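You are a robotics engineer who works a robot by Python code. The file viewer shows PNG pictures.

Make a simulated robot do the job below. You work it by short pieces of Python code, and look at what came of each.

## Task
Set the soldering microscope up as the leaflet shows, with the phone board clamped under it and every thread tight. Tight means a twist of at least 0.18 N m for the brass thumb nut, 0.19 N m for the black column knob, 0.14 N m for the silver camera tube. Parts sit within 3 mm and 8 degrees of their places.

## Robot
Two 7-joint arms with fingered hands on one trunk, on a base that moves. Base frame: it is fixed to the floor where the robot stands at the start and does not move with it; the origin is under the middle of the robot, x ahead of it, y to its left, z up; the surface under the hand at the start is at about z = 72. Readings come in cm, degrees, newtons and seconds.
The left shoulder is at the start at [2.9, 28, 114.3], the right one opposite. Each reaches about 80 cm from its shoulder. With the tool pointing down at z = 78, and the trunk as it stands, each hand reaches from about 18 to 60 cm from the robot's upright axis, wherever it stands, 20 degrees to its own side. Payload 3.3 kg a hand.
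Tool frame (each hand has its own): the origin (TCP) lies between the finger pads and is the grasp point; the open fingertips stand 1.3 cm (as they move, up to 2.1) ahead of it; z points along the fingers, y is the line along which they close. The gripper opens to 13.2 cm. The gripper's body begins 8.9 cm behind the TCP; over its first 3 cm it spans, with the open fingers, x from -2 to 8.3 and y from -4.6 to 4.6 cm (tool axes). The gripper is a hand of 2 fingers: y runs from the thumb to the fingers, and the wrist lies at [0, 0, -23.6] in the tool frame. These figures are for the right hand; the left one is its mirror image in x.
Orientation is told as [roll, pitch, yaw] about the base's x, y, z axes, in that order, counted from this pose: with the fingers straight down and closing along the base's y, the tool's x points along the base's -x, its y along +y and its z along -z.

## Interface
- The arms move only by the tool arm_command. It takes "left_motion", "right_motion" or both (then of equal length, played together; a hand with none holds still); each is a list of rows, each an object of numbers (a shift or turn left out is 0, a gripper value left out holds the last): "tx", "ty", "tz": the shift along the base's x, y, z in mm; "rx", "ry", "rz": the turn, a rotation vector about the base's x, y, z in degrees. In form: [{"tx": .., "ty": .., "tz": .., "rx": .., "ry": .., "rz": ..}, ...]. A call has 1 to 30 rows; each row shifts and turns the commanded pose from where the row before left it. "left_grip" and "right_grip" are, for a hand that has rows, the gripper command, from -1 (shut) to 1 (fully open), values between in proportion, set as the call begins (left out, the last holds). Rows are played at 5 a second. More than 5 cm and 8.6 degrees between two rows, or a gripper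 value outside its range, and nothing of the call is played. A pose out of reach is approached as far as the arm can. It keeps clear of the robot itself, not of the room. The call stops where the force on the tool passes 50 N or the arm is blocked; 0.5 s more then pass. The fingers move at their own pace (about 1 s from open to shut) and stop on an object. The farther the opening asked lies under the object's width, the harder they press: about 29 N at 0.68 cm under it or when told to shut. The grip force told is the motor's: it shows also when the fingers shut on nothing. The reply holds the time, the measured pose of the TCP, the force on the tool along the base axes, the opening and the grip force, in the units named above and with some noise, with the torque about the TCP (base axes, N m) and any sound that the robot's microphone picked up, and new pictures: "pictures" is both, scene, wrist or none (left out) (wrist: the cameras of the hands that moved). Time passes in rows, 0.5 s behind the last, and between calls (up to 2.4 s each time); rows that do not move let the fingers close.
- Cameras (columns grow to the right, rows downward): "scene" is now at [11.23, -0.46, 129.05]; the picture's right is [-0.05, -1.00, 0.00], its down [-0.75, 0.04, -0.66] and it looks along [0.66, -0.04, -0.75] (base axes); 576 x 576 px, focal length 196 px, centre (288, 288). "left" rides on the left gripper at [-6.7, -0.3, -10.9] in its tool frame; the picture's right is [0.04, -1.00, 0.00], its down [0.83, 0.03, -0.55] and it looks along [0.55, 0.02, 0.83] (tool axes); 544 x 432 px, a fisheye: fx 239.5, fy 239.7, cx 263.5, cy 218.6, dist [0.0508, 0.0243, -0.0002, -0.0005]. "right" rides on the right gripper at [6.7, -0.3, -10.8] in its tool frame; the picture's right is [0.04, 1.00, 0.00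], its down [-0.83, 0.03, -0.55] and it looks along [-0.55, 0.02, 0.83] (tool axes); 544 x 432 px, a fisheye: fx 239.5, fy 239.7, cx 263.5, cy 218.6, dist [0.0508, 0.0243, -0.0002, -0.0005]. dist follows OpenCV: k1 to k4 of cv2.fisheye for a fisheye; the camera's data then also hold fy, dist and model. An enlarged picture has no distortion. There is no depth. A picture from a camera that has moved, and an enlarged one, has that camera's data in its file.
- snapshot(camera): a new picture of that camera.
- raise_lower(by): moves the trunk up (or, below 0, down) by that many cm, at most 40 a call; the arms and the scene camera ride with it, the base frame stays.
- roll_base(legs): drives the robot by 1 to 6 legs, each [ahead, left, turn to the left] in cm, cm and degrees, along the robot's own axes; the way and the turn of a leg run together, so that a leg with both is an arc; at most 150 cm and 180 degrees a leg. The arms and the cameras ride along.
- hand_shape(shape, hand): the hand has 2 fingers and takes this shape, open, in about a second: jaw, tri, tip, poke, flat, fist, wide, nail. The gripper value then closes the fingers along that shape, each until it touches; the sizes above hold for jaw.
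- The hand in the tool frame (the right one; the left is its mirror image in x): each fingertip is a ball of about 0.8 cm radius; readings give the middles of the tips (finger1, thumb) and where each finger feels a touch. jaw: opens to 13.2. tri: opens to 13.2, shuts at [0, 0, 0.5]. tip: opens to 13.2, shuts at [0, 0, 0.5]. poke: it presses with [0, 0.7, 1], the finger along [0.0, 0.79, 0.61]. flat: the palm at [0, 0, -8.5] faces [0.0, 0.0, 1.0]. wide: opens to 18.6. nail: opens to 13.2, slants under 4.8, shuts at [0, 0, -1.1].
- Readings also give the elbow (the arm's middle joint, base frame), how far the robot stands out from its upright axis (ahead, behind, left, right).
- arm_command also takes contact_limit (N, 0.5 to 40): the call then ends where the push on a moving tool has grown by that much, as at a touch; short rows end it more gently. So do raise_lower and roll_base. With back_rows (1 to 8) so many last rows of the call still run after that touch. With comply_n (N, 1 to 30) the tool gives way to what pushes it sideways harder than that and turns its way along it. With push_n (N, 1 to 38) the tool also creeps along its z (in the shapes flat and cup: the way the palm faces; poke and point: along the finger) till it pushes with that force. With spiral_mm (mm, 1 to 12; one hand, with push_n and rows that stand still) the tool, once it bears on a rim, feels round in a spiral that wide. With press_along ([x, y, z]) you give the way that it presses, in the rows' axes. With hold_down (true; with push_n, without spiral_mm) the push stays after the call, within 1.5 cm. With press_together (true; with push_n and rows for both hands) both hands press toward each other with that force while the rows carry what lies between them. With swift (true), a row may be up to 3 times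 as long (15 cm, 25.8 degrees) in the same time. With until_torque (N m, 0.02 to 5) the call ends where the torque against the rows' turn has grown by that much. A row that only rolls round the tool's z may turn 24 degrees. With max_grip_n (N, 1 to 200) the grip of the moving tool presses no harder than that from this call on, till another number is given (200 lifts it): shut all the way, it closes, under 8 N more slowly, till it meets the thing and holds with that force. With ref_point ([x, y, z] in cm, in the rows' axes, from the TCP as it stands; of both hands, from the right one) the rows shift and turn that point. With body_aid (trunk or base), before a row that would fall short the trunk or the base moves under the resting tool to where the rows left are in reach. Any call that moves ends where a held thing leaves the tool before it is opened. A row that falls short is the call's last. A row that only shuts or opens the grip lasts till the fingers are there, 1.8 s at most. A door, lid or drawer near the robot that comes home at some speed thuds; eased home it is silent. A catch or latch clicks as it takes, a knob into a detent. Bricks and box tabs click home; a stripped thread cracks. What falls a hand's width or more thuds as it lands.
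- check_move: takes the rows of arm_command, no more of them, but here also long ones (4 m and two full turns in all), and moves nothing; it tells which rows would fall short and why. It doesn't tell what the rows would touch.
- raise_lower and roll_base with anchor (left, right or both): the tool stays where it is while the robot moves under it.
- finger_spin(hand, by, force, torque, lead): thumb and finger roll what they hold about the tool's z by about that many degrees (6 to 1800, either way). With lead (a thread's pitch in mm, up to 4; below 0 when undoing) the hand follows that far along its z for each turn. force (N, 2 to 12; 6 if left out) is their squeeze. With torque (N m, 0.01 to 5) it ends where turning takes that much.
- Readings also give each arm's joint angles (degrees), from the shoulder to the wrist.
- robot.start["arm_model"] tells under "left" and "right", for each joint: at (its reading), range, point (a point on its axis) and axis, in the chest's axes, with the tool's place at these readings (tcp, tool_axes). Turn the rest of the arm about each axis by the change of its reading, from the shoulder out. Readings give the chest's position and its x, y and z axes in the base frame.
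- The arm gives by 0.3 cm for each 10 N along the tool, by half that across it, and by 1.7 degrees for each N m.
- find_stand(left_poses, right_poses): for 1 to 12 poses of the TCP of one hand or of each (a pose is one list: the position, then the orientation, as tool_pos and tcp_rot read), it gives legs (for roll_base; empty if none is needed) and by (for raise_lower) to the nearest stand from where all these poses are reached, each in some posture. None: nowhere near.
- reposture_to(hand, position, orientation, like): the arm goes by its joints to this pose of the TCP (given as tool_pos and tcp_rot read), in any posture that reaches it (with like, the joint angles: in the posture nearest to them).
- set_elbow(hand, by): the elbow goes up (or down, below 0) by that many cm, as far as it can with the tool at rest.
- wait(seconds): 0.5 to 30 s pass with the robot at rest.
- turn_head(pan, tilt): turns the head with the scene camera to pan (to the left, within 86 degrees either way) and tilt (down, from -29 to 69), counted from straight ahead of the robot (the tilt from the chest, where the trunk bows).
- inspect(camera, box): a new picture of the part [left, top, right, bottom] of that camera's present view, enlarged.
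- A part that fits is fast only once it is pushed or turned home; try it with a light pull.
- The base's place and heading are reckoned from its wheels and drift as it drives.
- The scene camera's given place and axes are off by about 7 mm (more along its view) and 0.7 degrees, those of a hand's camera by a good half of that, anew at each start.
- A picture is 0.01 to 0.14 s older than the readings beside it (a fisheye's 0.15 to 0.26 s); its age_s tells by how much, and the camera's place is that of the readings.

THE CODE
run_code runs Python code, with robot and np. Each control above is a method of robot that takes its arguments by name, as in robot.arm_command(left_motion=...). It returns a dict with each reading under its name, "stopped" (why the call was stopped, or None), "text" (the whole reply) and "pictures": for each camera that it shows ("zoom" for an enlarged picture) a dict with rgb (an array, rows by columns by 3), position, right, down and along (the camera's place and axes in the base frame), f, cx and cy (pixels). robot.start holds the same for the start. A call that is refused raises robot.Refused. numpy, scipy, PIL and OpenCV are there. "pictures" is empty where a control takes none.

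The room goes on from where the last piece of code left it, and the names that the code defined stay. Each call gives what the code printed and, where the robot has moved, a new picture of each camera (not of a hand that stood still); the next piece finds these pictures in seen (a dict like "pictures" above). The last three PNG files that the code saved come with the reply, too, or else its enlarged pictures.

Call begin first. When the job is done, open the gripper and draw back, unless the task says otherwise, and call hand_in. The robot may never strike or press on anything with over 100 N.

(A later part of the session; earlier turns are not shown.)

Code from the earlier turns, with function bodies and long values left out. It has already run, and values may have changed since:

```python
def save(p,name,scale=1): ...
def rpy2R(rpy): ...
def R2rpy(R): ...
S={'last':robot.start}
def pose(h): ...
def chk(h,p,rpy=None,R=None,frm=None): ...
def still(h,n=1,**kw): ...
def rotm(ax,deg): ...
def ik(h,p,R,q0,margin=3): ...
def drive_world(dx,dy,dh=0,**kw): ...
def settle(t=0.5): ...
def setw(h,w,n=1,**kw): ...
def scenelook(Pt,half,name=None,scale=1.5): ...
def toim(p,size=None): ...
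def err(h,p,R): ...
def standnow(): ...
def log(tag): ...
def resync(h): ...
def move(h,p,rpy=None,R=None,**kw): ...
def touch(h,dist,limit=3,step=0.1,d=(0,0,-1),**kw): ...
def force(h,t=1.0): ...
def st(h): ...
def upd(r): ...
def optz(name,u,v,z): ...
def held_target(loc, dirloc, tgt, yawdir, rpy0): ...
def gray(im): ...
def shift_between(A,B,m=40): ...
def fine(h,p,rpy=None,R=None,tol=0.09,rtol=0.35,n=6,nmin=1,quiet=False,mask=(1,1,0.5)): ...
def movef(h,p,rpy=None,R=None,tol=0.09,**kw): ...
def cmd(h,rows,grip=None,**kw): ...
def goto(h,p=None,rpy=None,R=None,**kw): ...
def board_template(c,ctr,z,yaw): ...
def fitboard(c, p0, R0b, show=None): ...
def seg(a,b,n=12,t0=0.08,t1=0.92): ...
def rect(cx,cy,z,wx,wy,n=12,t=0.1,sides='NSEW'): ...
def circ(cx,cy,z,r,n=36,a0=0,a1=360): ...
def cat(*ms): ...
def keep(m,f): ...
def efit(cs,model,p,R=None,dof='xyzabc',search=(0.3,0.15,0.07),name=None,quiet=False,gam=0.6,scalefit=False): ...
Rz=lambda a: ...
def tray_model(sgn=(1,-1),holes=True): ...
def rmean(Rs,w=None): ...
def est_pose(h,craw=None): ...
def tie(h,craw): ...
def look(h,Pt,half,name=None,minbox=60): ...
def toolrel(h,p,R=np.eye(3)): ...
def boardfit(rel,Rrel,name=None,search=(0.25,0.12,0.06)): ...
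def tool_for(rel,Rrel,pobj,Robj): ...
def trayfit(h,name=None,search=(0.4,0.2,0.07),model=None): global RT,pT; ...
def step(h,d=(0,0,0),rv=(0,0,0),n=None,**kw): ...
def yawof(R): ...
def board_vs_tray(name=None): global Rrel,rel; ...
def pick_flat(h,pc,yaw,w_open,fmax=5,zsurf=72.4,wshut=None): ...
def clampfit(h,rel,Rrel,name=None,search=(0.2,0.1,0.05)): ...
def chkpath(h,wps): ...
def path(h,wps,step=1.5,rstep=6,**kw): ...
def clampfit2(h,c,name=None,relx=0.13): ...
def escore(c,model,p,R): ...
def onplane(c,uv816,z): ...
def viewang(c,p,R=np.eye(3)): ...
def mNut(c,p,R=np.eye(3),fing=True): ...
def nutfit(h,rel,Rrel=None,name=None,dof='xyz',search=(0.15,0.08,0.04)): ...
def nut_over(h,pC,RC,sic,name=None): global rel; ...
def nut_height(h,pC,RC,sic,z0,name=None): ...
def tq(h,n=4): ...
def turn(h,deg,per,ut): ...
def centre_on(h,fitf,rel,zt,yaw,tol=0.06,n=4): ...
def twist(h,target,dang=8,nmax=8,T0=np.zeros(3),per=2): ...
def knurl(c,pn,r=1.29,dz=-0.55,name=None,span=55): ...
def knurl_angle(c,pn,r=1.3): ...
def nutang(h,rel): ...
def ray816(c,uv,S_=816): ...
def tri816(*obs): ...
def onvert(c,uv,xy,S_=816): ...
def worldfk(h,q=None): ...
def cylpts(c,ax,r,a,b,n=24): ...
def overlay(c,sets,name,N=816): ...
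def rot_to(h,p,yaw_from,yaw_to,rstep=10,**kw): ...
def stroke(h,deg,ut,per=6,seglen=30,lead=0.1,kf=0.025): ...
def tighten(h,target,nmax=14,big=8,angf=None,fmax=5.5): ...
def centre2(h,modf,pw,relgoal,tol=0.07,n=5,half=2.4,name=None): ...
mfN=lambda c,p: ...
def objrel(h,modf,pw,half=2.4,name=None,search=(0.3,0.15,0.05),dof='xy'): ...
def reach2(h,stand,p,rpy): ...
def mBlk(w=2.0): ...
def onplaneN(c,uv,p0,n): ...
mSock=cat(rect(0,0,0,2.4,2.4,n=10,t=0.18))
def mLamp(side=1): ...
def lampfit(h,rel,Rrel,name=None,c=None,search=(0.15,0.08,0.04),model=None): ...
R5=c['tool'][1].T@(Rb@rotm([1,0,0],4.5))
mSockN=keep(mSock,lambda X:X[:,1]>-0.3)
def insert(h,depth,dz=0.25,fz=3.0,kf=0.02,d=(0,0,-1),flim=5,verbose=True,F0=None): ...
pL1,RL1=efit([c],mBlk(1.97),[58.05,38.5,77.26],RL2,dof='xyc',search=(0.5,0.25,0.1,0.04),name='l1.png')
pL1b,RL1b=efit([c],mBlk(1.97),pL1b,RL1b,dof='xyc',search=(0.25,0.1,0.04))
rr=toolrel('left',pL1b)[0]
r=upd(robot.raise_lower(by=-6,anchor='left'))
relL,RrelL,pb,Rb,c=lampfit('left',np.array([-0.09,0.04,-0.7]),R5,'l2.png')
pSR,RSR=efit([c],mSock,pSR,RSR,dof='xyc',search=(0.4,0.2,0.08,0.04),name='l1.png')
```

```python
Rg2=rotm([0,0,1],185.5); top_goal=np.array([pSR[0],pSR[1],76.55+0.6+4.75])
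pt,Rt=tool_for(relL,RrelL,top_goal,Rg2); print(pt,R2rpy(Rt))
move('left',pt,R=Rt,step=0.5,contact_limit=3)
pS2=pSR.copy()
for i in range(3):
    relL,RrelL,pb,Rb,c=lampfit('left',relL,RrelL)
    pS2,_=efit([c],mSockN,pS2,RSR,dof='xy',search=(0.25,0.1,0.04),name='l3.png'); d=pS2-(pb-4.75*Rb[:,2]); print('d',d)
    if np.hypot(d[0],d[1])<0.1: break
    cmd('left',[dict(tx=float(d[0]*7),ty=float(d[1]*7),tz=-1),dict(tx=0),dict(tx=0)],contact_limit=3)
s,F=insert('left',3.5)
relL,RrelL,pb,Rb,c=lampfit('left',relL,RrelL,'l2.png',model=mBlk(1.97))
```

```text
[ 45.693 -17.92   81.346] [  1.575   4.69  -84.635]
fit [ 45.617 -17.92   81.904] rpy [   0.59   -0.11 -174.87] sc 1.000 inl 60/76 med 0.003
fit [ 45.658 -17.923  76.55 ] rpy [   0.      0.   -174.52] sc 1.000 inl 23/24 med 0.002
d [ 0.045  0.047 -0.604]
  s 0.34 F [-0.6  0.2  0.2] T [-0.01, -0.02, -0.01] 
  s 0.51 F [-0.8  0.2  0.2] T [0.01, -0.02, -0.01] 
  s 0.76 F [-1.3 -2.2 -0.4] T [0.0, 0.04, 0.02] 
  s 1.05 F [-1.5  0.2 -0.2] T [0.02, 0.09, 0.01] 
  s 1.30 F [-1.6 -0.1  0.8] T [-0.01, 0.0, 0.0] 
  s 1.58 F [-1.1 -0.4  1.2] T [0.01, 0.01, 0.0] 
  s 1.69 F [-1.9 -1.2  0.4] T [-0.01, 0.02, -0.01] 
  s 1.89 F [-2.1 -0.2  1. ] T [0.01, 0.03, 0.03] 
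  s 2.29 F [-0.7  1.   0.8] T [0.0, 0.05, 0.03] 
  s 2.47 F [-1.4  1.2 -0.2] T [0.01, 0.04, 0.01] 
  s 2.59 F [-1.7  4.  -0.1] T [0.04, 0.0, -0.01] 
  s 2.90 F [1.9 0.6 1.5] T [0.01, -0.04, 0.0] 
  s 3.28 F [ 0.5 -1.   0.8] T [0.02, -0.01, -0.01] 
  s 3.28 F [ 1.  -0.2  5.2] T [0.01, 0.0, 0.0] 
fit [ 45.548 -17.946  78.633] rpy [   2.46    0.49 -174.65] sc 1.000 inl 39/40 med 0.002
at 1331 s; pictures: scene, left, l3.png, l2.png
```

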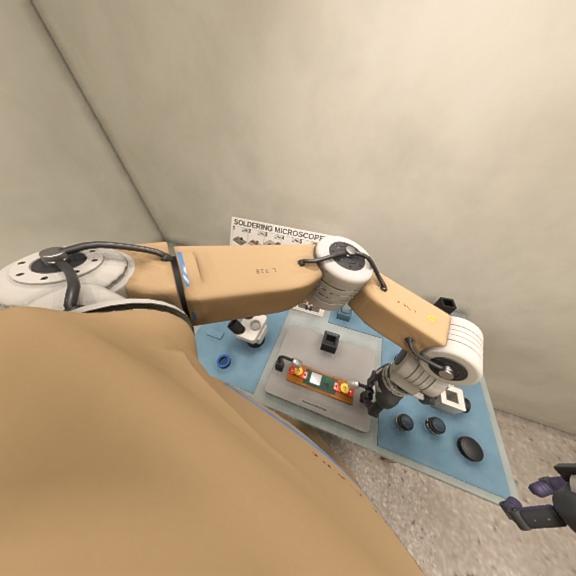

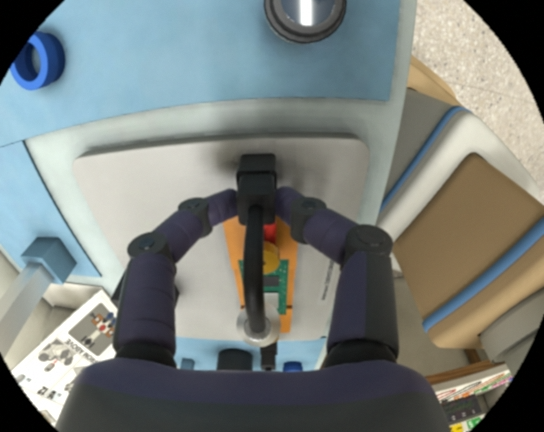

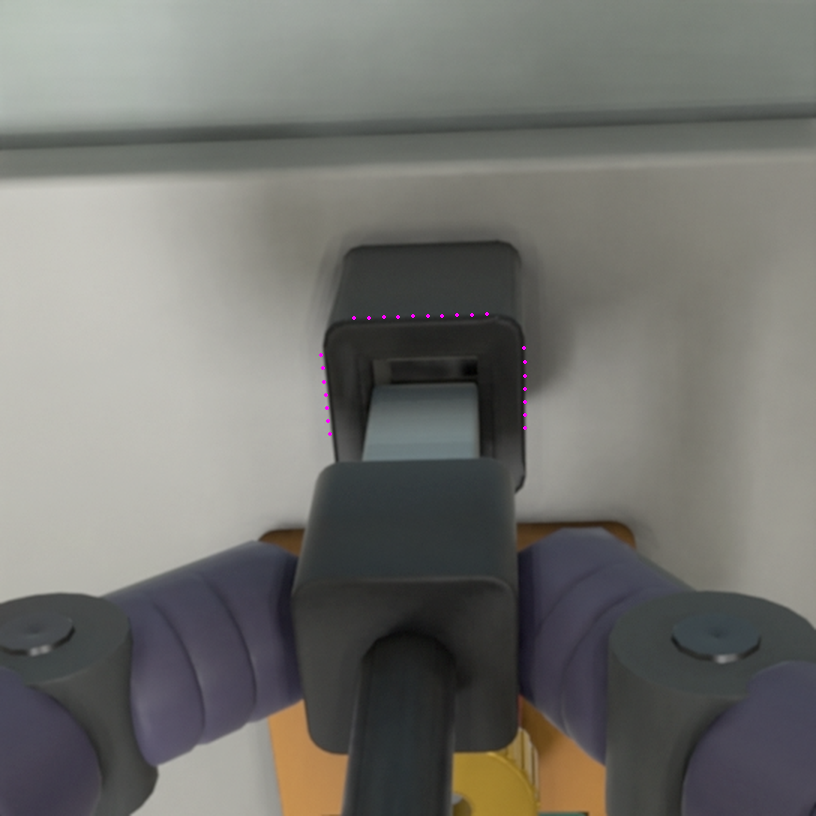

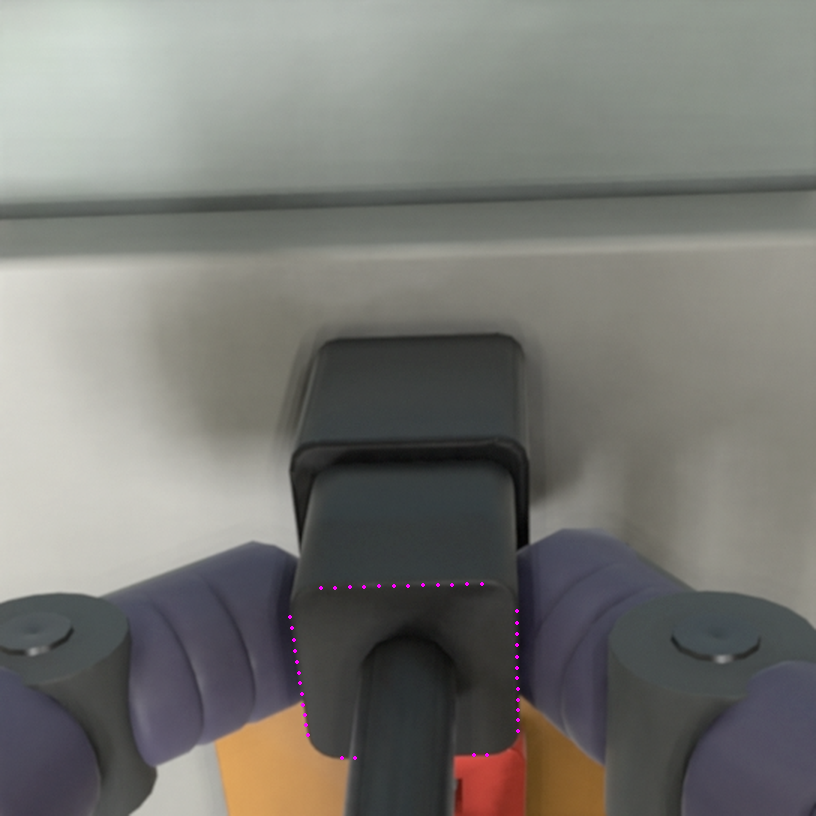

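```python
z0=pose('left')[0][2]
r=still('left',8,push_n=8,press_along=[0,0,-1]); st('left'); print(z0-pose('left')[0][2])
step('left',(0,0,0.2),n=1)
setw('left',3.6,3)
step('left',(0,0,3.0),n=6,contact_limit=3); settle()
c=look('left',[45.6,-17.4,78],4.0); pb,Rb=efit([c],mBlk(1.97),[45.6,-17.9,78.75],Rg2,dof='xyzc',search=(0.2,0.1,0.04),name='l2.png')
move('left',[45.7,-17.8,88],[0,0,-84.3],step=1.0,contact_limit=3)
path('left',[([51,-11,89],[0,0,-15]),([54,0,90],[0,0,50]),([52,16,94],[0,0,90]),([45,30,95],[0,0,96])],step=3,rstep=8); settle()
r=upd(robot.turn_head(pan=40,tilt=38))
z=scenelook([70,30,84],13,'s1.png',2)
z=scenelook([68,12,80],13,'s2.png',2)
```

```text
left pos [45.48, -17.92, 78.06] rot [1.4, 4.5, -84.8] F [1.6, 0.7, 6.5] T [-0.02, -0.01, -0.02] w 1.65 gf 22.4 stop: None
   tips [[0.01, 1.52, 0.44], [-0.01, -1.47, 0.43]] touch [[0.05, 0.97, 0.38], [-0.01, -0.97, 0.44]] sound None
0.030000000000001137
fit [ 45.616 -17.813  78.802] rpy [   0.     0.  -174.4] sc 1.000 inl 37/40 med 0.002
left hand would fall short: row 11, 12 (row 11: joint 4, 5 at its end (1 is at the shoulder); short by 0.9 cm and 0.0 degrees; the last pose is in reach with the trunk moved by 5.0 cm; with body_aid the robot looks for a place from which the rows are in reach)
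left fingertips at the last pose, as now bent (base frame): [[42.6, 29.6, 94.4], [47.8, 30.2, 94.6]]
Traceback (most recent call last):
  File "code176", line 8, in <module>
    path('left',[([51,-11,89],[0,0,-15]),([54,0,90],[0,0,50]),([52,16,94],[0,0,90]),([45,30,95],[0,0,96])],step=3,rstep=8); settle()
    ~~~~^^^^^^^^^^^^^^^^^^^^^^^^^^^^^^^^^^^^^^^^^^^^^^^^^^^^^^^^^^^^^^^^^^^^^^^^^^^^^^^^^^^^^^^^^^^^^^^^^^^^^^^^^^^^^^^^^^
  File "code108", line 3, in path
    if not t.startswith('every row'): print(t[:500]); raise RuntimeError('unreachable')
                                                      ^^^^^^^^^^^^^^^^^^^^^^^^^^^^^^^^^
RuntimeError: unreachable
at 1340 s; pictures: scene, left, l2.png
```

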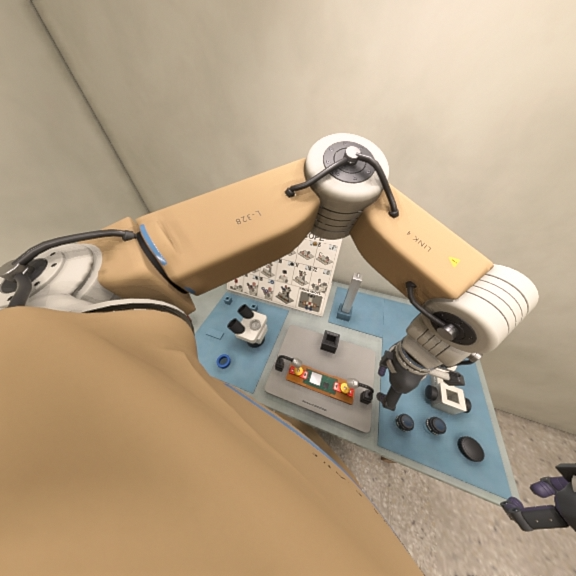

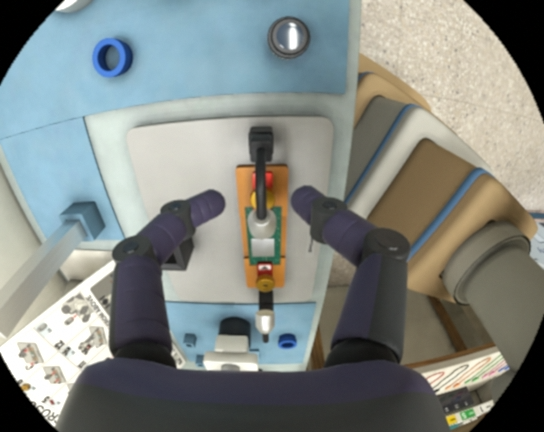

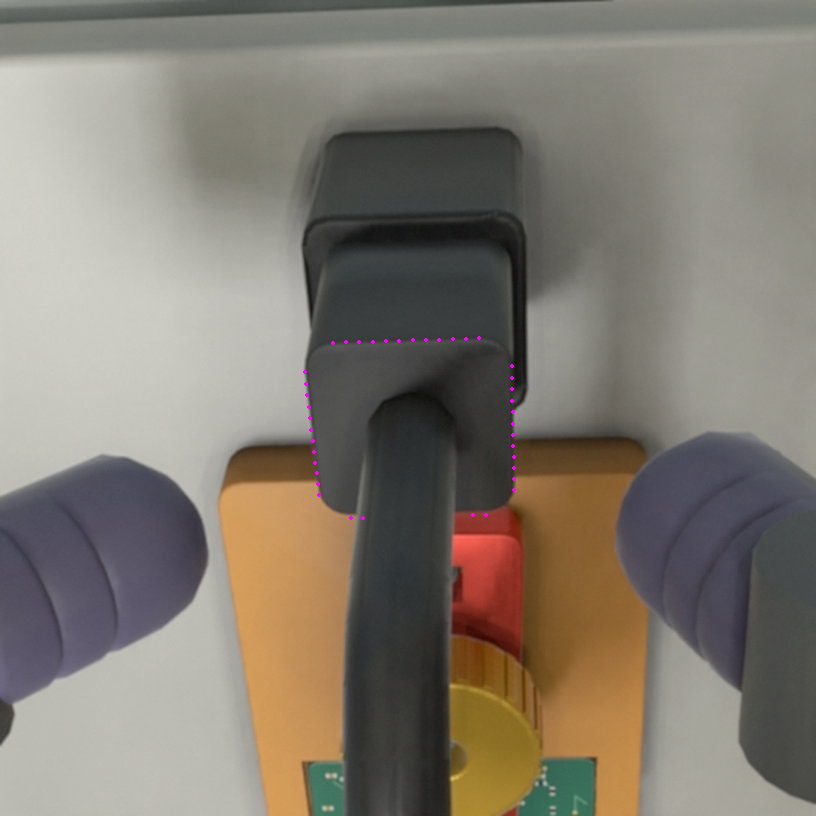

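```python
r=upd(robot.raise_lower(by=7)); resync('left'); resync('right'); print(r['chest position'],r['left_tool_pos'])
path('left',[([51,-11,95],[0,0,-15]),([55,0,95],[0,0,50]),([56,16,95],[0,0,90]),([48,44,95],[0,0,96])],step=3,rstep=8); settle()
r=upd(robot.turn_head(pan=42,tilt=38))
z=scenelook([70,32,84],14,'s1.png',2)
z=scenelook([69,12,82],14,'s2.png',2)
```

```text
[15.16, -7.95, 127.77] [45.77, -17.68, 94.85]
left hand would fall short: row 12, 13 (row 12: joint 5 at its end (1 is at the shoulder); short by 5.3 cm and 1.0 degrees; another posture of the arm reaches the last pose; with body_aid the robot looks for a place from which the rows are in reach)
left fingertips at the last pose, as now bent (base frame): [[45.3, 43.7, 94.6], [50.6, 44.2, 94.7]]
Traceback (most recent call last):
  File "code177", line 2, in <module>
    path('left',[([51,-11,95],[0,0,-15]),([55,0,95],[0,0,50]),([56,16,95],[0,0,90]),([48,44,95],[0,0,96])],step=3,rstep=8); settle()
    ~~~~^^^^^^^^^^^^^^^^^^^^^^^^^^^^^^^^^^^^^^^^^^^^^^^^^^^^^^^^^^^^^^^^^^^^^^^^^^^^^^^^^^^^^^^^^^^^^^^^^^^^^^^^^^^^^^^^^^
  File "code108", line 3, in path
    if not t.startswith('every row'): print(t[:500]); raise RuntimeError('unreachable')
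                                                      ^^^^^^^^^^^^^^^^^^^^^^^^^^^^^^^^^
RuntimeError: unreachable
at 1341 s; pictures: scene, right, left
```

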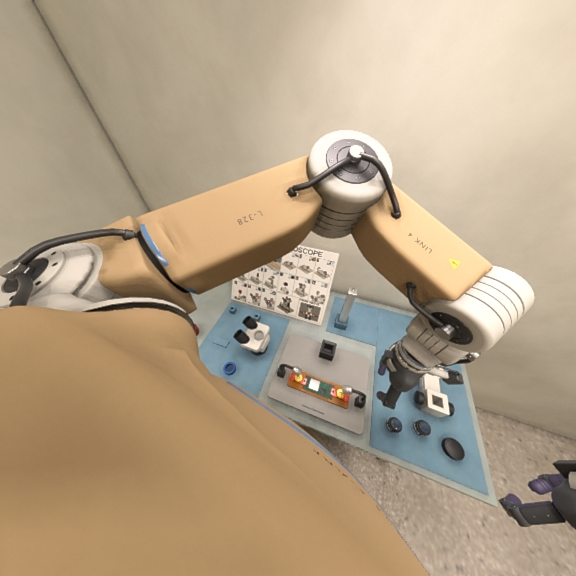

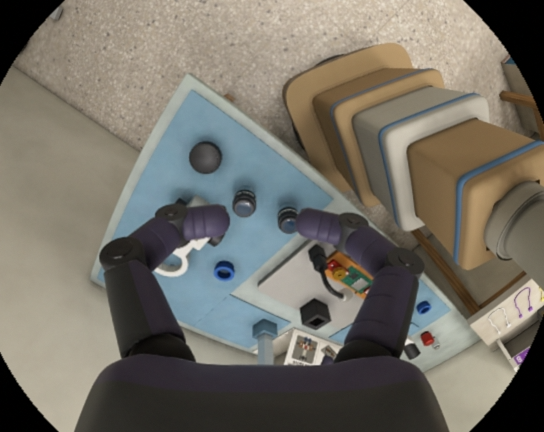

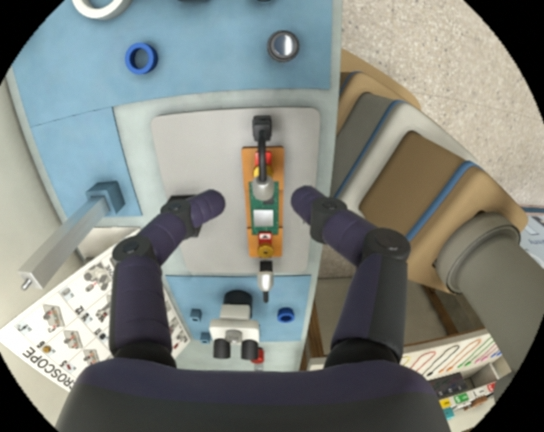

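```python
path('left',[([51,-11,95],[0,0,-15]),([55,0,95],[0,0,50]),([56,16,95],[0,0,90]),([54,30,95],[0,0,96]),([48,46,90],[0,0,110])],step=3,rstep=8); settle()
r=upd(robot.turn_head(pan=42,tilt=40))
z=scenelook([68,33,82],13,'s1.png',2)
z=scenelook([69,12,82],13,'s2.png',2)
```

```text
left hand would fall short: row 13, 14 (row 13: joint 5 at its end (1 is at the shoulder); short by 7.3 cm and 6.0 degrees; another posture of the arm reaches the last pose; with body_aid the robot looks for a place from which the rows are in reach)
left fingertips at the last pose, as now bent (base frame): [[45.5, 45.1, 89.6], [50.5, 46.9, 89.7]]
Traceback (most recent call last):
  File "code178", line 1, in <module>
    path('left',[([51,-11,95],[0,0,-15]),([55,0,95],[0,0,50]),([56,16,95],[0,0,90]),([54,30,95],[0,0,96]),([48,46,90],[0,0,110])],step=3,rstep=8); settle()
    ~~~~^^^^^^^^^^^^^^^^^^^^^^^^^^^^^^^^^^^^^^^^^^^^^^^^^^^^^^^^^^^^^^^^^^^^^^^^^^^^^^^^^^^^^^^^^^^^^^^^^^^^^^^^^^^^^^^^^^^^^^^^^^^^^^^^^^^^^^^^^
  File "code108", line 3, in path
    if not t.startswith('every row'): print(t[:500]); raise RuntimeError('unreachable')
                                                      ^^^^^^^^^^^^^^^^^^^^^^^^^^^^^^^^^
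RuntimeError: unreachable
at 1341 s; pictures: scene
```

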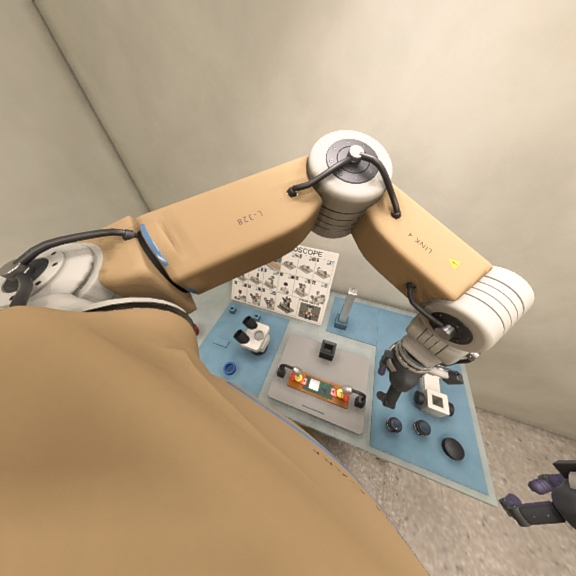

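```python
z=robot.inspect(camera='scene',box=[228,262,288,322])['pictures']['zoom']; save(z,'s1.png',2)
z=robot.inspect(camera='scene',box=[276,268,336,328])['pictures']['zoom']; save(z,'s2.png',2)
```

```text
at 1341 s; pictures: s1.png, s2.png
```

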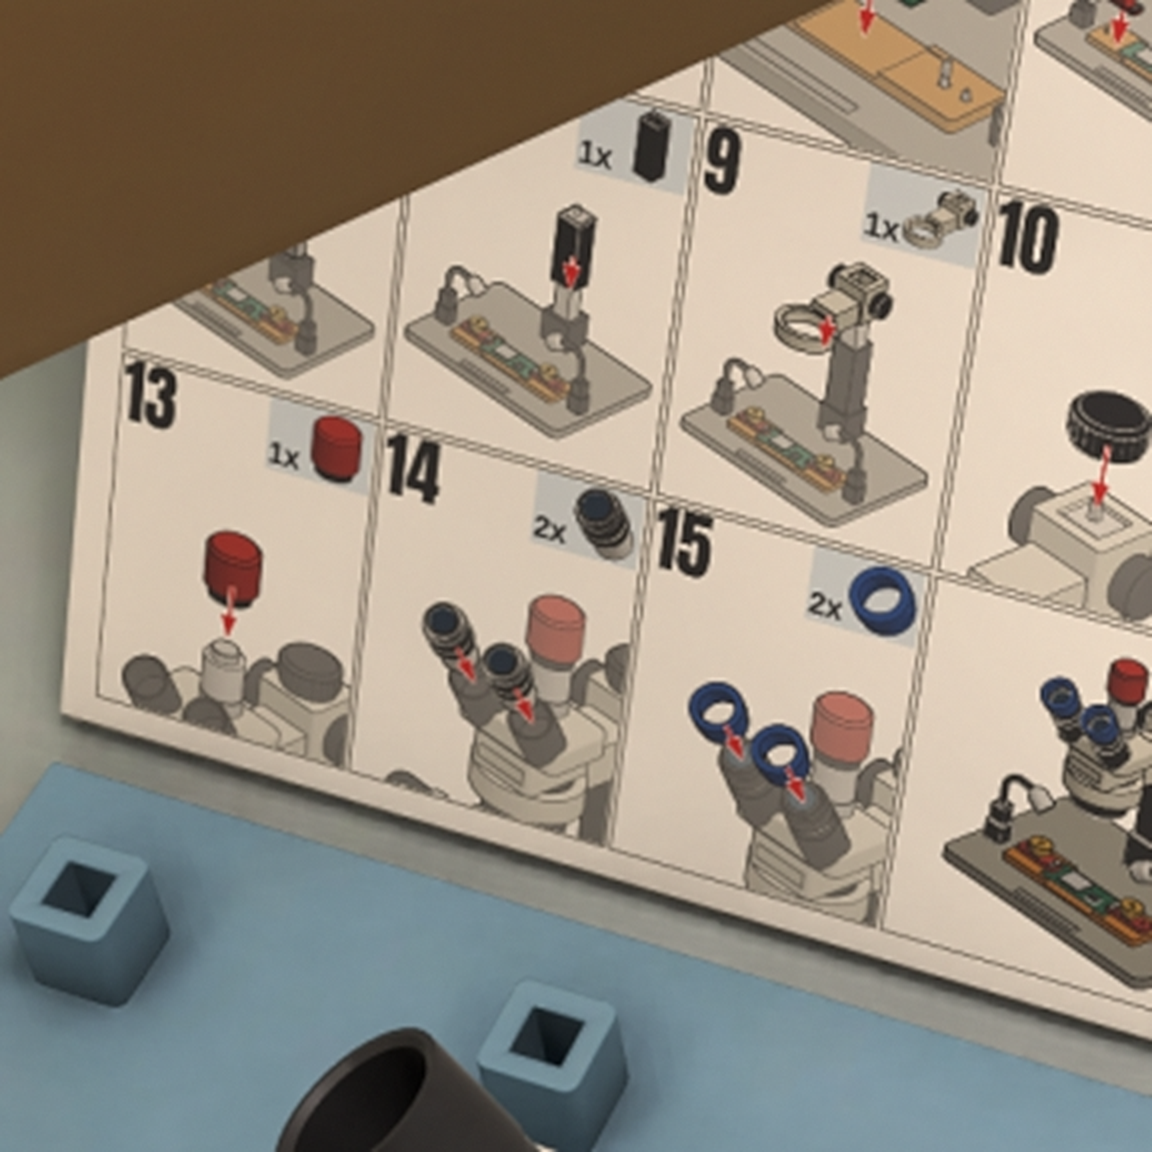

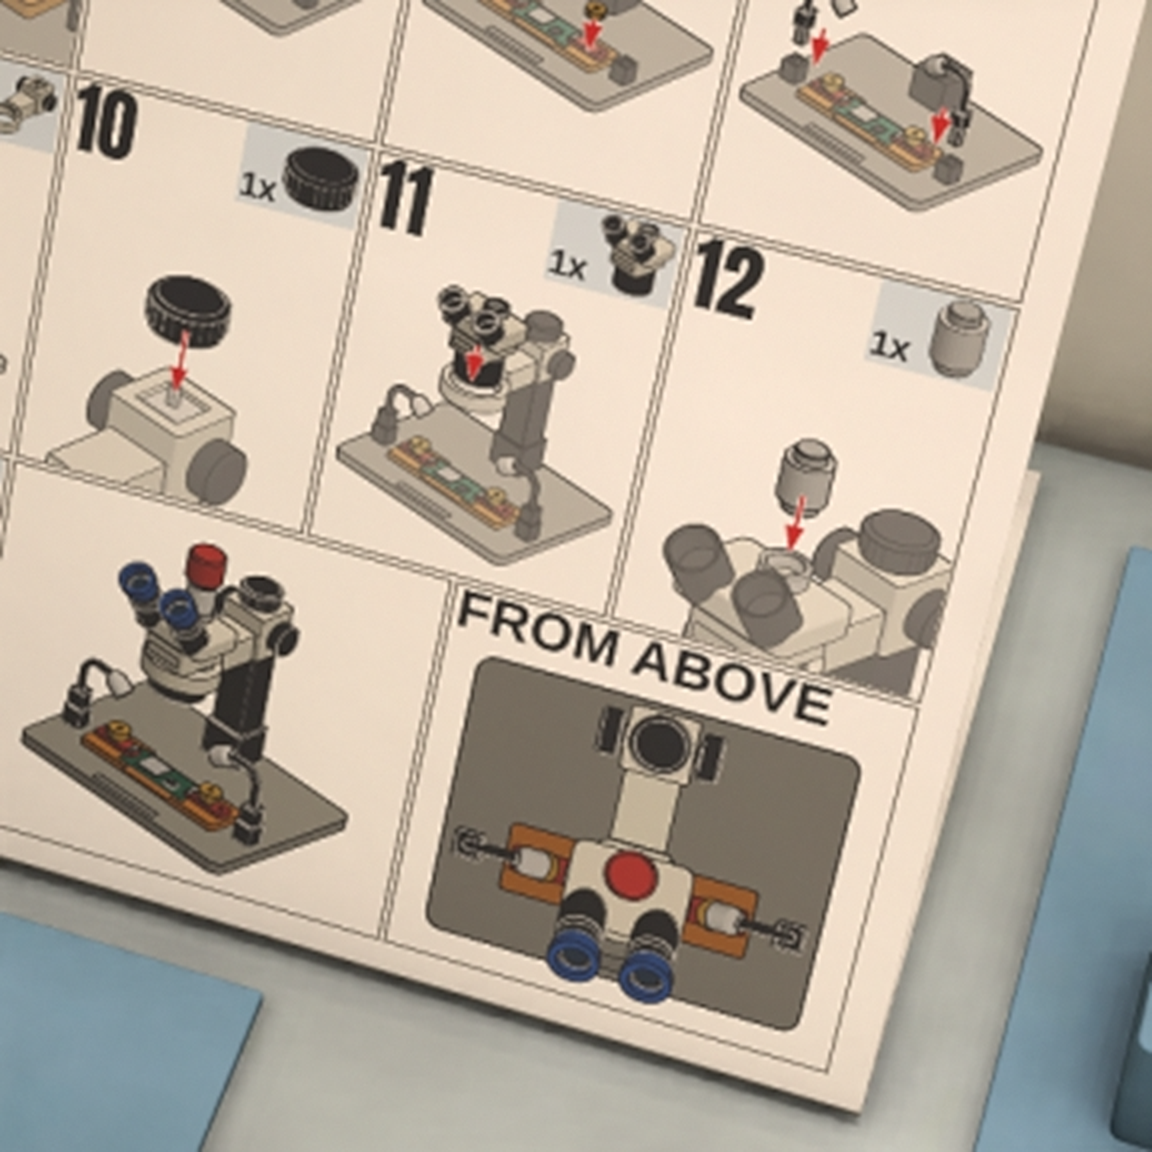

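```python
U=np.array([np.cos(np.radians(5.6)),np.sin(np.radians(5.6))])
def tclear(x,y,hd,zc):
    hw=10.3 if zc<=126 else 13.3
    a=np.radians(hd-5.6); ext=hw*(abs(np.cos(a))+abs(np.sin(a)))
    return (np.array([33.6,0])-np.array([x,y]))@U-ext
def reachm(h,stand,p,rpy,margin=8,seeds=None):
    x,y,hd,zc=stand; C=rotm([0,0,1],hd); cp=np.array([x,y,zc])+C@np.array([0.9,0,0]); Rw=rpy2R(rpy) if np.ndim(rpy)==1 else rpy
    best=None
    for s in (seeds or [[110,20,-120,80,-60,10,0],[130,50,-130,100,-70,10,0]]):
        q,e=ik(h,C.T@(np.array(p)-cp),C.T@Rw,s,margin=margin)
        if best is None or e<best[1]: best=(q,e)
        if e<0.1: break
    return np.round(best[0]).astype(int).tolist(),round(float(best[1]),1)
poses={'colpick':((72,-5.5,92),96),'colup':((72,-5.5,99),96),'sock99':((57,-4.1,100),96),'sock93':((57,-4.1,93),96),'sock107':((57,-4.1,108),96),'sock87':((57,-4.1,87),96),'slv':((83.8,-36,81.5),102),'arm':((58,-38,76),96),'knob':((45.8,-43.6,73.5),96)}
for stand in [(17.3,-5,34.3,125),(13,-3,34,125),(13,-3,34,132),(13,-3,34,138),(14,0,25,130),(14,0,25,137),(16,3,15,130),(16,3,15,137),(10,4,15,137)]:
    print(stand,'clear %.1f'%tclear(*stand),{k:reachm('right',stand,p,[0,0,y])[1] for k,(p,y) in poses.items()})
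```

```text
(17.3, -5, 34.3, 125) clear 2.7 {'colpick': 0.0, 'colup': 0.0, 'sock99': 0.0, 'sock93': 0.0, 'sock107': 0.0, 'sock87': 0.0, 'slv': 0.0, 'arm': 0.0, 'knob': 0.0}
(13, -3, 34, 125) clear 6.8 {'colpick': 0.0, 'colup': 0.0, 'sock99': 0.0, 'sock93': 0.0, 'sock107': 0.0, 'sock87': 0.0, 'slv': 2.3, 'arm': 0.0, 'knob': 0.0}
(13, -3, 34, 132) clear 2.8 {'colpick': 0.0, 'colup': 0.0, 'sock99': 0.0, 'sock93': 0.0, 'sock107': 0.0, 'sock87': 0.0, 'slv': 3.5, 'arm': 0.0, 'knob': 0.0}
(13, -3, 34, 138) clear 2.8 {'colpick': 0.0, 'colup': 0.0, 'sock99': 0.0, 'sock93': 0.0, 'sock107': 0.0, 'sock87': 0.0, 'slv': 8.5, 'arm': 0.0, 'knob': 0.0}
(14, 0, 25, 130) clear 2.5 {'colpick': 0.0, 'colup': 0.0, 'sock99': 0.0, 'sock93': 0.0, 'sock107': 0.0, 'sock87': 0.0, 'slv': 5.0, 'arm': 0.0, 'knob': 0.0}
(14, 0, 25, 137) clear 2.5 {'colpick': 0.0, 'colup': 0.0, 'sock99': 0.0, 'sock93': 0.0, 'sock107': 0.0, 'sock87': 0.0, 'slv': 6.9, 'arm': 0.0, 'knob': 0.0}
(16, 3, 15, 130) clear 1.9 {'colpick': 0.0, 'colup': 0.0, 'sock99': 0.0, 'sock93': 0.0, 'sock107': 0.0, 'sock87': 0.0, 'slv': 6.6, 'arm': 0.0, 'knob': 0.0}
(16, 3, 15, 137) clear 1.9 {'colpick': 0.4, 'colup': 0.0, 'sock99': 0.0, 'sock93': 0.0, 'sock107': 0.0, 'sock87': 0.0, 'slv': 8.8, 'arm': 0.0, 'knob': 0.0}
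(10, 4, 15, 137) clear 7.8 {'colpick': 3.6, 'colup': 2.5, 'sock99': 0.0, 'sock93': 0.0, 'sock107': 0.0, 'sock87': 0.0, 'slv': 12.8, 'arm': 0.0, 'knob': 0.0}
at 1341 s; pictures: none, as the robot has not moved
```

```python
for st_ in [(14,-6.5,34),(14.3,-8,34)]:
  for zc in (116,120,125,130,135):
    stand=st_+(zc,)
    print(stand,'clear %.1f'%tclear(*stand),{k:reachm('right',stand,p,[0,0,y])[1] for k,(p,y) in poses.items()})
print(reachm('right',(14.3,-8,34,133),(57,-4.1,108),[0,0,96]),reachm('right',(14.3,-8,34,133),(57,-4.1,87),[0,0,96]),reachm('right',(14.3,-8,34,120),(83.8,-36,81.5),[0,0,102]))
```

```text
(14, -6.5, 34, 116) clear 6.2 {'colpick': 0.0, 'colup': 0.0, 'sock99': 0.0, 'sock93': 0.0, 'sock107': 0.0, 'sock87': 0.0, 'slv': 0.8, 'arm': 0.0, 'knob': 0.0}
(14, -6.5, 34, 120) clear 6.2 {'colpick': 0.0, 'colup': 0.0, 'sock99': 0.0, 'sock93': 0.0, 'sock107': 0.0, 'sock87': 0.0, 'slv': 1.0, 'arm': 0.0, 'knob': 0.0}
(14, -6.5, 34, 125) clear 6.2 {'colpick': 0.0, 'colup': 0.0, 'sock99': 0.0, 'sock93': 0.0, 'sock107': 0.0, 'sock87': 0.0, 'slv': 1.4, 'arm': 0.0, 'knob': 0.0}
(14, -6.5, 34, 130) clear 2.1 {'colpick': 0.0, 'colup': 0.0, 'sock99': 0.0, 'sock93': 0.0, 'sock107': 0.0, 'sock87': 0.0, 'slv': 2.3, 'arm': 0.0, 'knob': 0.0}
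(14, -6.5, 34, 135) clear 2.1 {'colpick': 0.0, 'colup': 0.0, 'sock99': 0.0, 'sock93': 0.0, 'sock107': 0.0, 'sock87': 0.0, 'slv': 6.8, 'arm': 0.0, 'knob': 0.0}
(14.3, -8, 34, 116) clear 6.0 {'colpick': 0.0, 'colup': 0.0, 'sock99': 0.0, 'sock93': 0.0, 'sock107': 0.0, 'sock87': 0.0, 'slv': 0.5, 'arm': 0.0, 'knob': 0.0}
(14.3, -8, 34, 120) clear 6.0 {'colpick': 0.0, 'colup': 0.0, 'sock99': 0.0, 'sock93': 0.0, 'sock107': 0.0, 'sock87': 0.0, 'slv': 0.6, 'arm': 0.0, 'knob': 0.0}
(14.3, -8, 34, 125) clear 6.0 {'colpick': 0.0, 'colup': 0.0, 'sock99': 0.0, 'sock93': 0.0, 'sock107': 0.0, 'sock87': 0.0, 'slv': 1.2, 'arm': 0.0, 'knob': 0.0}
(14.3, -8, 34, 130) clear 2.0 {'colpick': 0.0, 'colup': 0.0, 'sock99': 0.0, 'sock93': 0.0, 'sock107': 0.0, 'sock87': 0.0, 'slv': 1.9, 'arm': 0.0, 'knob': 0.0}
(14.3, -8, 34, 135) clear 2.0 {'colpick': 0.0, 'colup': 0.0, 'sock99': 0.0, 'sock93': 0.0, 'sock107': 0.0, 'sock87': 0.0, 'slv': 4.6, 'arm': 0.0, 'knob': 0.0}
([114, 25, -113, 107, -72, 17, 18], 0.0) ([86, 18, -125, 89, -53, -3, 9], 0.0) ([82, 40, -139, 19, -57, 46, -72], 0.6)
at 1341 s; pictures: none, as the robot has not moved
```

```python
path('left',[([51,-11,95],[0,0,-15]),([55,0,95],[0,0,50]),([56,16,96],[0,0,90]),([52,26,99],[0,0,96])],step=3,rstep=8)
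r=upd(robot.raise_lower(by=-3)); resync('left'); resync('right'); print(r['chest position'],r['left_tool_pos'],r['right_tool_pos'])
drive_world(0,0,34-S['last']['robot x, y, heading'][2])
resync('left');resync('right'); st('right'); st('left')
r=upd(robot.hand_shape(shape='jaw',hand='right')); setw('right',5.0,2,max_grip_n=25); resync('right')
r=upd(robot.turn_head(pan=-35,tilt=42))
```

```text
[15.11, -7.73, 125.13] [51.96, 25.95, 96.22] [37.04, -40.4, 93.06]
base [14.21, -8.04, 34.0] None [14.98, -7.14, 125.04]
right pos [54.37, -9.19, 93.03] rot [0.2, 0.2, 95.2] F [-1.0, 0.5, -0.2] T [0.02, 0.0, -0.04] w 3.49 gf 0.1 stop: None
   tips [[0.04, 2.53, -1.12], [-0.01, -2.66, -1.06]] touch None sound None
left pos [10.25, 42.4, 96.12] rot [-0.2, 0.1, 148.9] F [1.0, 0.7, -0.6] T [0.0, -0.02, 0.02] w 3.8 gf 0.1 stop: None
   tips [[0.03, 2.56, 0.55], [-0.06, -2.7, 0.4]] touch None sound None
at 1357 s; pictures: scene, right, left
```

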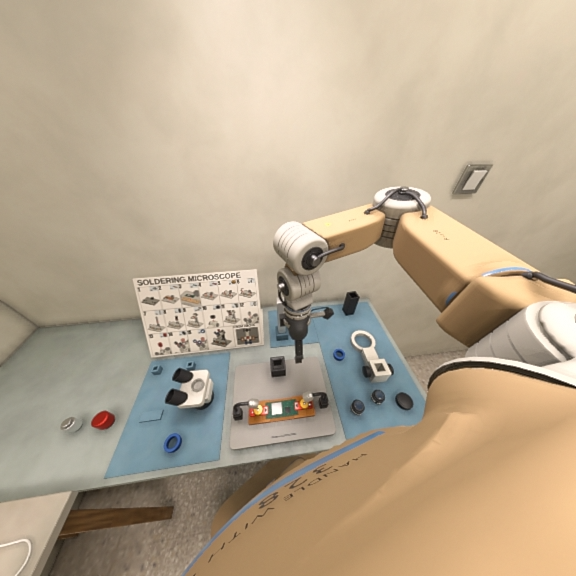

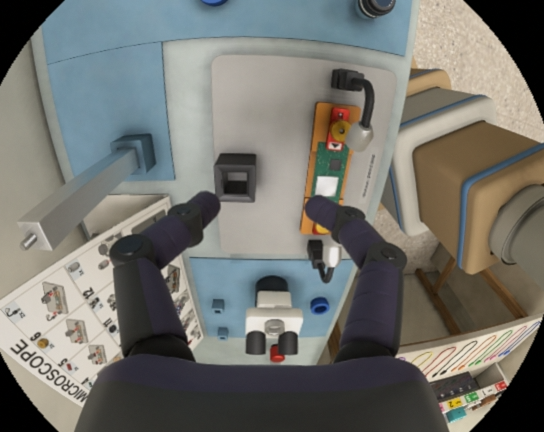

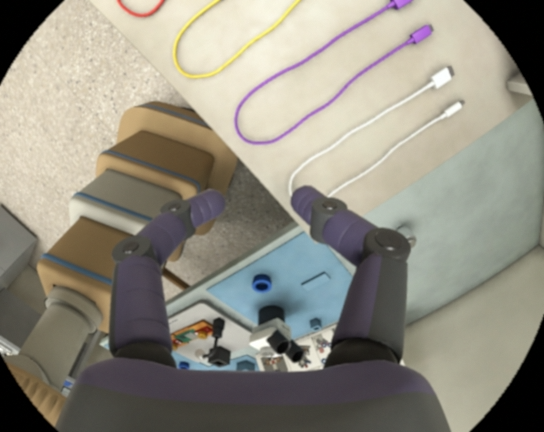

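```python
settle(); ka=look('right',[57,-4.1,78],4.5)
move('right',[58,-1,86],[0,0,96],step=1.5); settle(); kb=look('right',[57,-4.1,78],4.5)
mBig=rect(0,0,0,4.9,4.9,n=14,t=0.15)
pK,RK=efit([ka,kb],mBig,[57,-4.1,78.4],rotm([0,0,1],5.6),dof='xyzcs',search=(0.4,0.2,0.08,0.04),name='r1.png')
path('right',[([58,-4,99],[0,0,96]),([66,-5.5,101],[0,0,96])],step=2); settle(); ca=look('right',[72,-5.5,93.4],3.5)
move('right',[72,-5.7,99],[0,0,96],step=1.5,contact_limit=3); settle(); cb=look('right',[72,-5.5,93.4],3.5)
mColT=rect(0,0,0,2.8,2.8,n=12,t=0.12)
pCo,RCo=efit([ca,cb],mColT,[72,-5.5,93.4],rotm([0,0,1],5.6),dof='xyzcs',search=(0.5,0.25,0.1,0.05),name='r2.png'); print(S['last']['right_joint angles'])
```

```text
fit [56.821 -3.715 78.187] rpy [0.   0.   5.55] sc 1.020 inl 110/112 med 0.002
fit [71.819 -5.146 93.511] rpy [0.   0.   5.43] sc 0.938 inl 75/96 med 0.004
[111.2, 22.8, -125.4, 67.8, -71.5, 27.3, -18.7]
at 1367 s; pictures: scene, right, r1.png, r2.png
```

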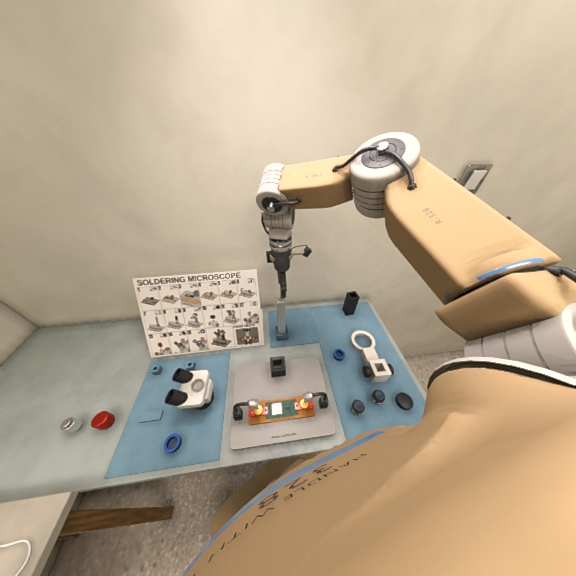

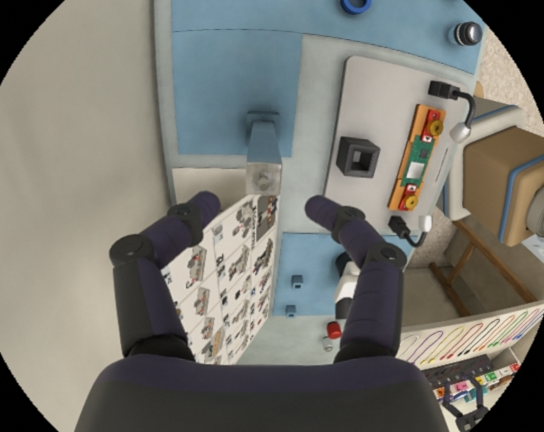

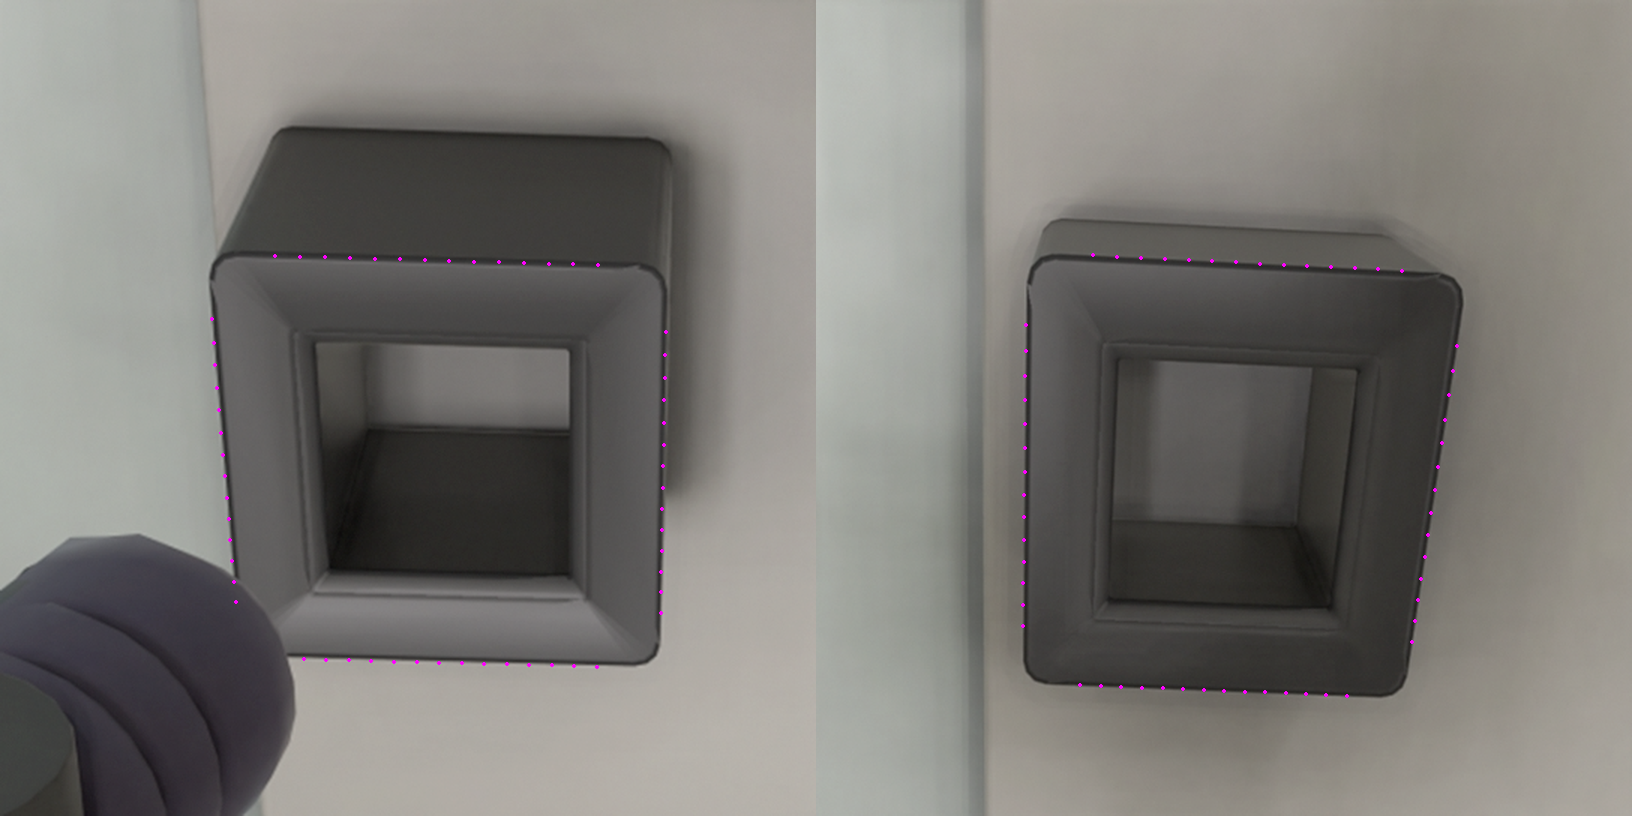

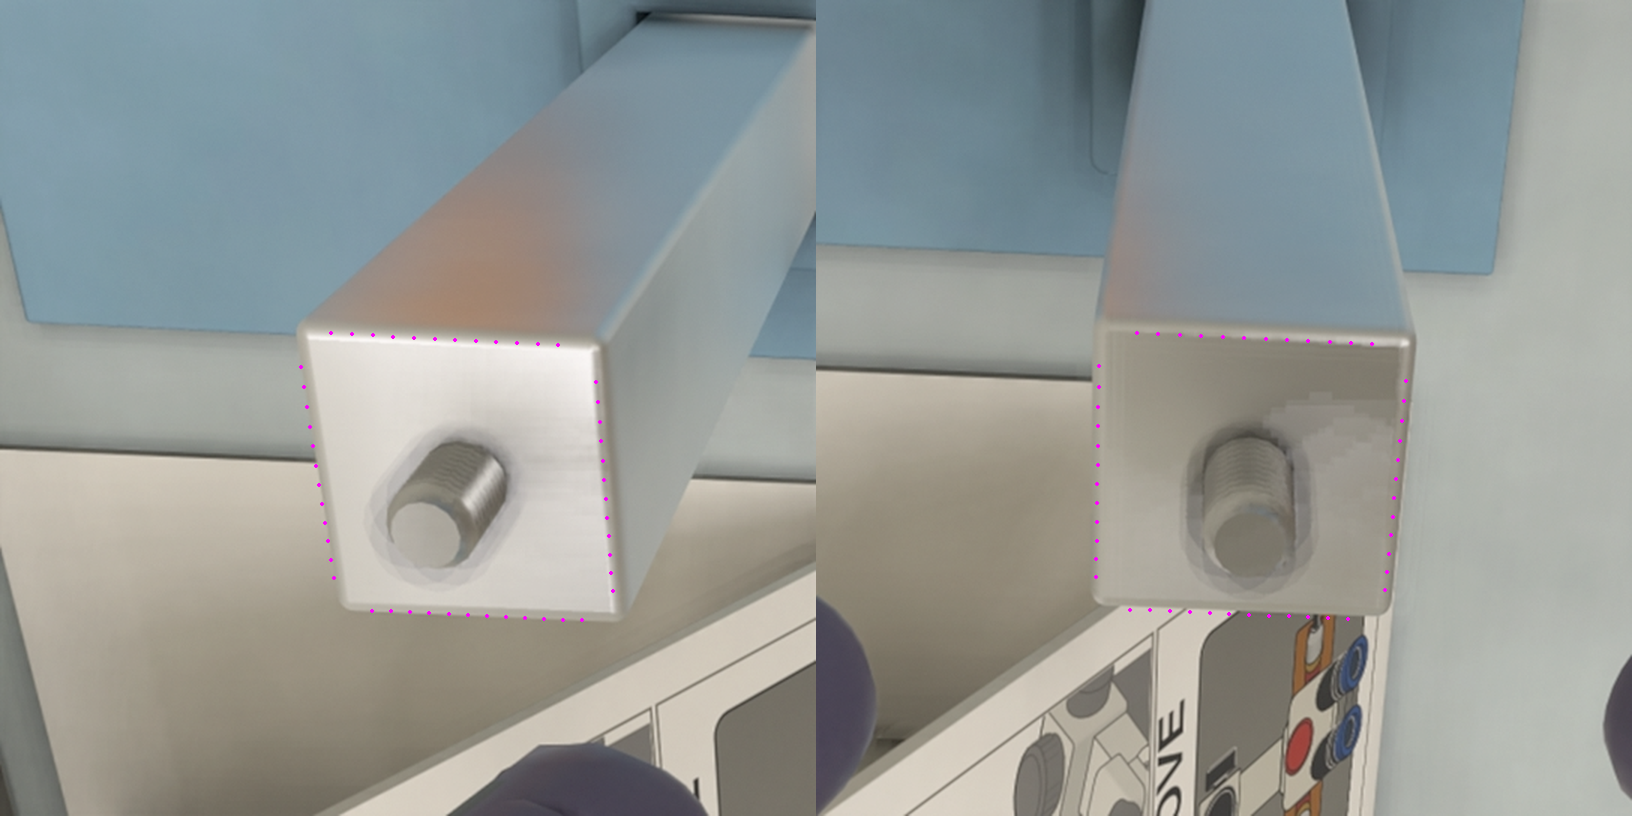

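```python
setw('right',4.4,2)
move('right',[pCo[0],pCo[1],94.8],[0,0,95.5],step=0.7,contact_limit=3)
move('right',[pCo[0],pCo[1],91.5],[0,0,95.5],step=0.4,contact_limit=3); settle()
mColT=rect(0,0,0,2.66,2.66,n=12,t=0.12)
c=look('right',pCo,3.5); p2,R2=efit([c],mColT,pCo,RCo,dof='xyc',search=(0.3,0.15,0.06),name='r2.png'); rr=toolrel('right',p2)[0]; print(rr)
d=S['est_right'][1]@np.array([rr[0],rr[1]+0.03,0])
if np.linalg.norm(d)>0.1: cmd('right',[dict(tx=float(d[0]*8),ty=float(d[1]*8)),dict(tx=0),dict(tx=0)])
T0,F0=tq('right',3)
cmd('right',[dict(tx=0)]*5,grip=-1,max_grip_n=28); st('right'); print(F0,tq('right',2))
r=cmd('right',[dict(tz=2.0)]*8,contact_limit=12); settle(); st('right'); print(tq('right',3))
```

```text
fit [71.834 -5.193 93.511] rpy [0.  0.  5.5] sc 1.000 inl 37/48 med 0.008
[-0.063 -0.103 -1.914]
right pos [71.61, -5.39, 91.61] rot [0.0, -0.3, 95.2] F [-0.5, 0.7, -0.2] T [-0.01, 0.08, 0.0] w 2.46 gf 28.2 stop: None
   tips [[-0.03, 1.97, 0.39], [0.02, -1.83, 0.3]] touch [[0.0, 1.51, 0.46], [-0.02, -1.32, 0.36]] sound None
[-0.267 -0.067 -0.1  ] (array([0.01 , 0.015, 0.035]), array([ 0.3 , -0.45, -0.25]))
right pos [71.68, -5.27, 93.05] rot [0.0, -0.3, 95.2] F [0.1, 0.2, -4.5] T [-0.01, -0.01, -0.03] w 2.46 gf 27.7 stop: None
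   tips [[-0.03, 1.97, 0.39], [0.02, -1.83, 0.3]] touch [[0.01, 1.47, 0.42], [-0.02, -1.37, 0.41]] sound None
(array([-0.01 , -0.013,  0.013]), array([ 0.067, -0.233, -4.   ]))
at 1381 s; pictures: scene, right, r2.png
```

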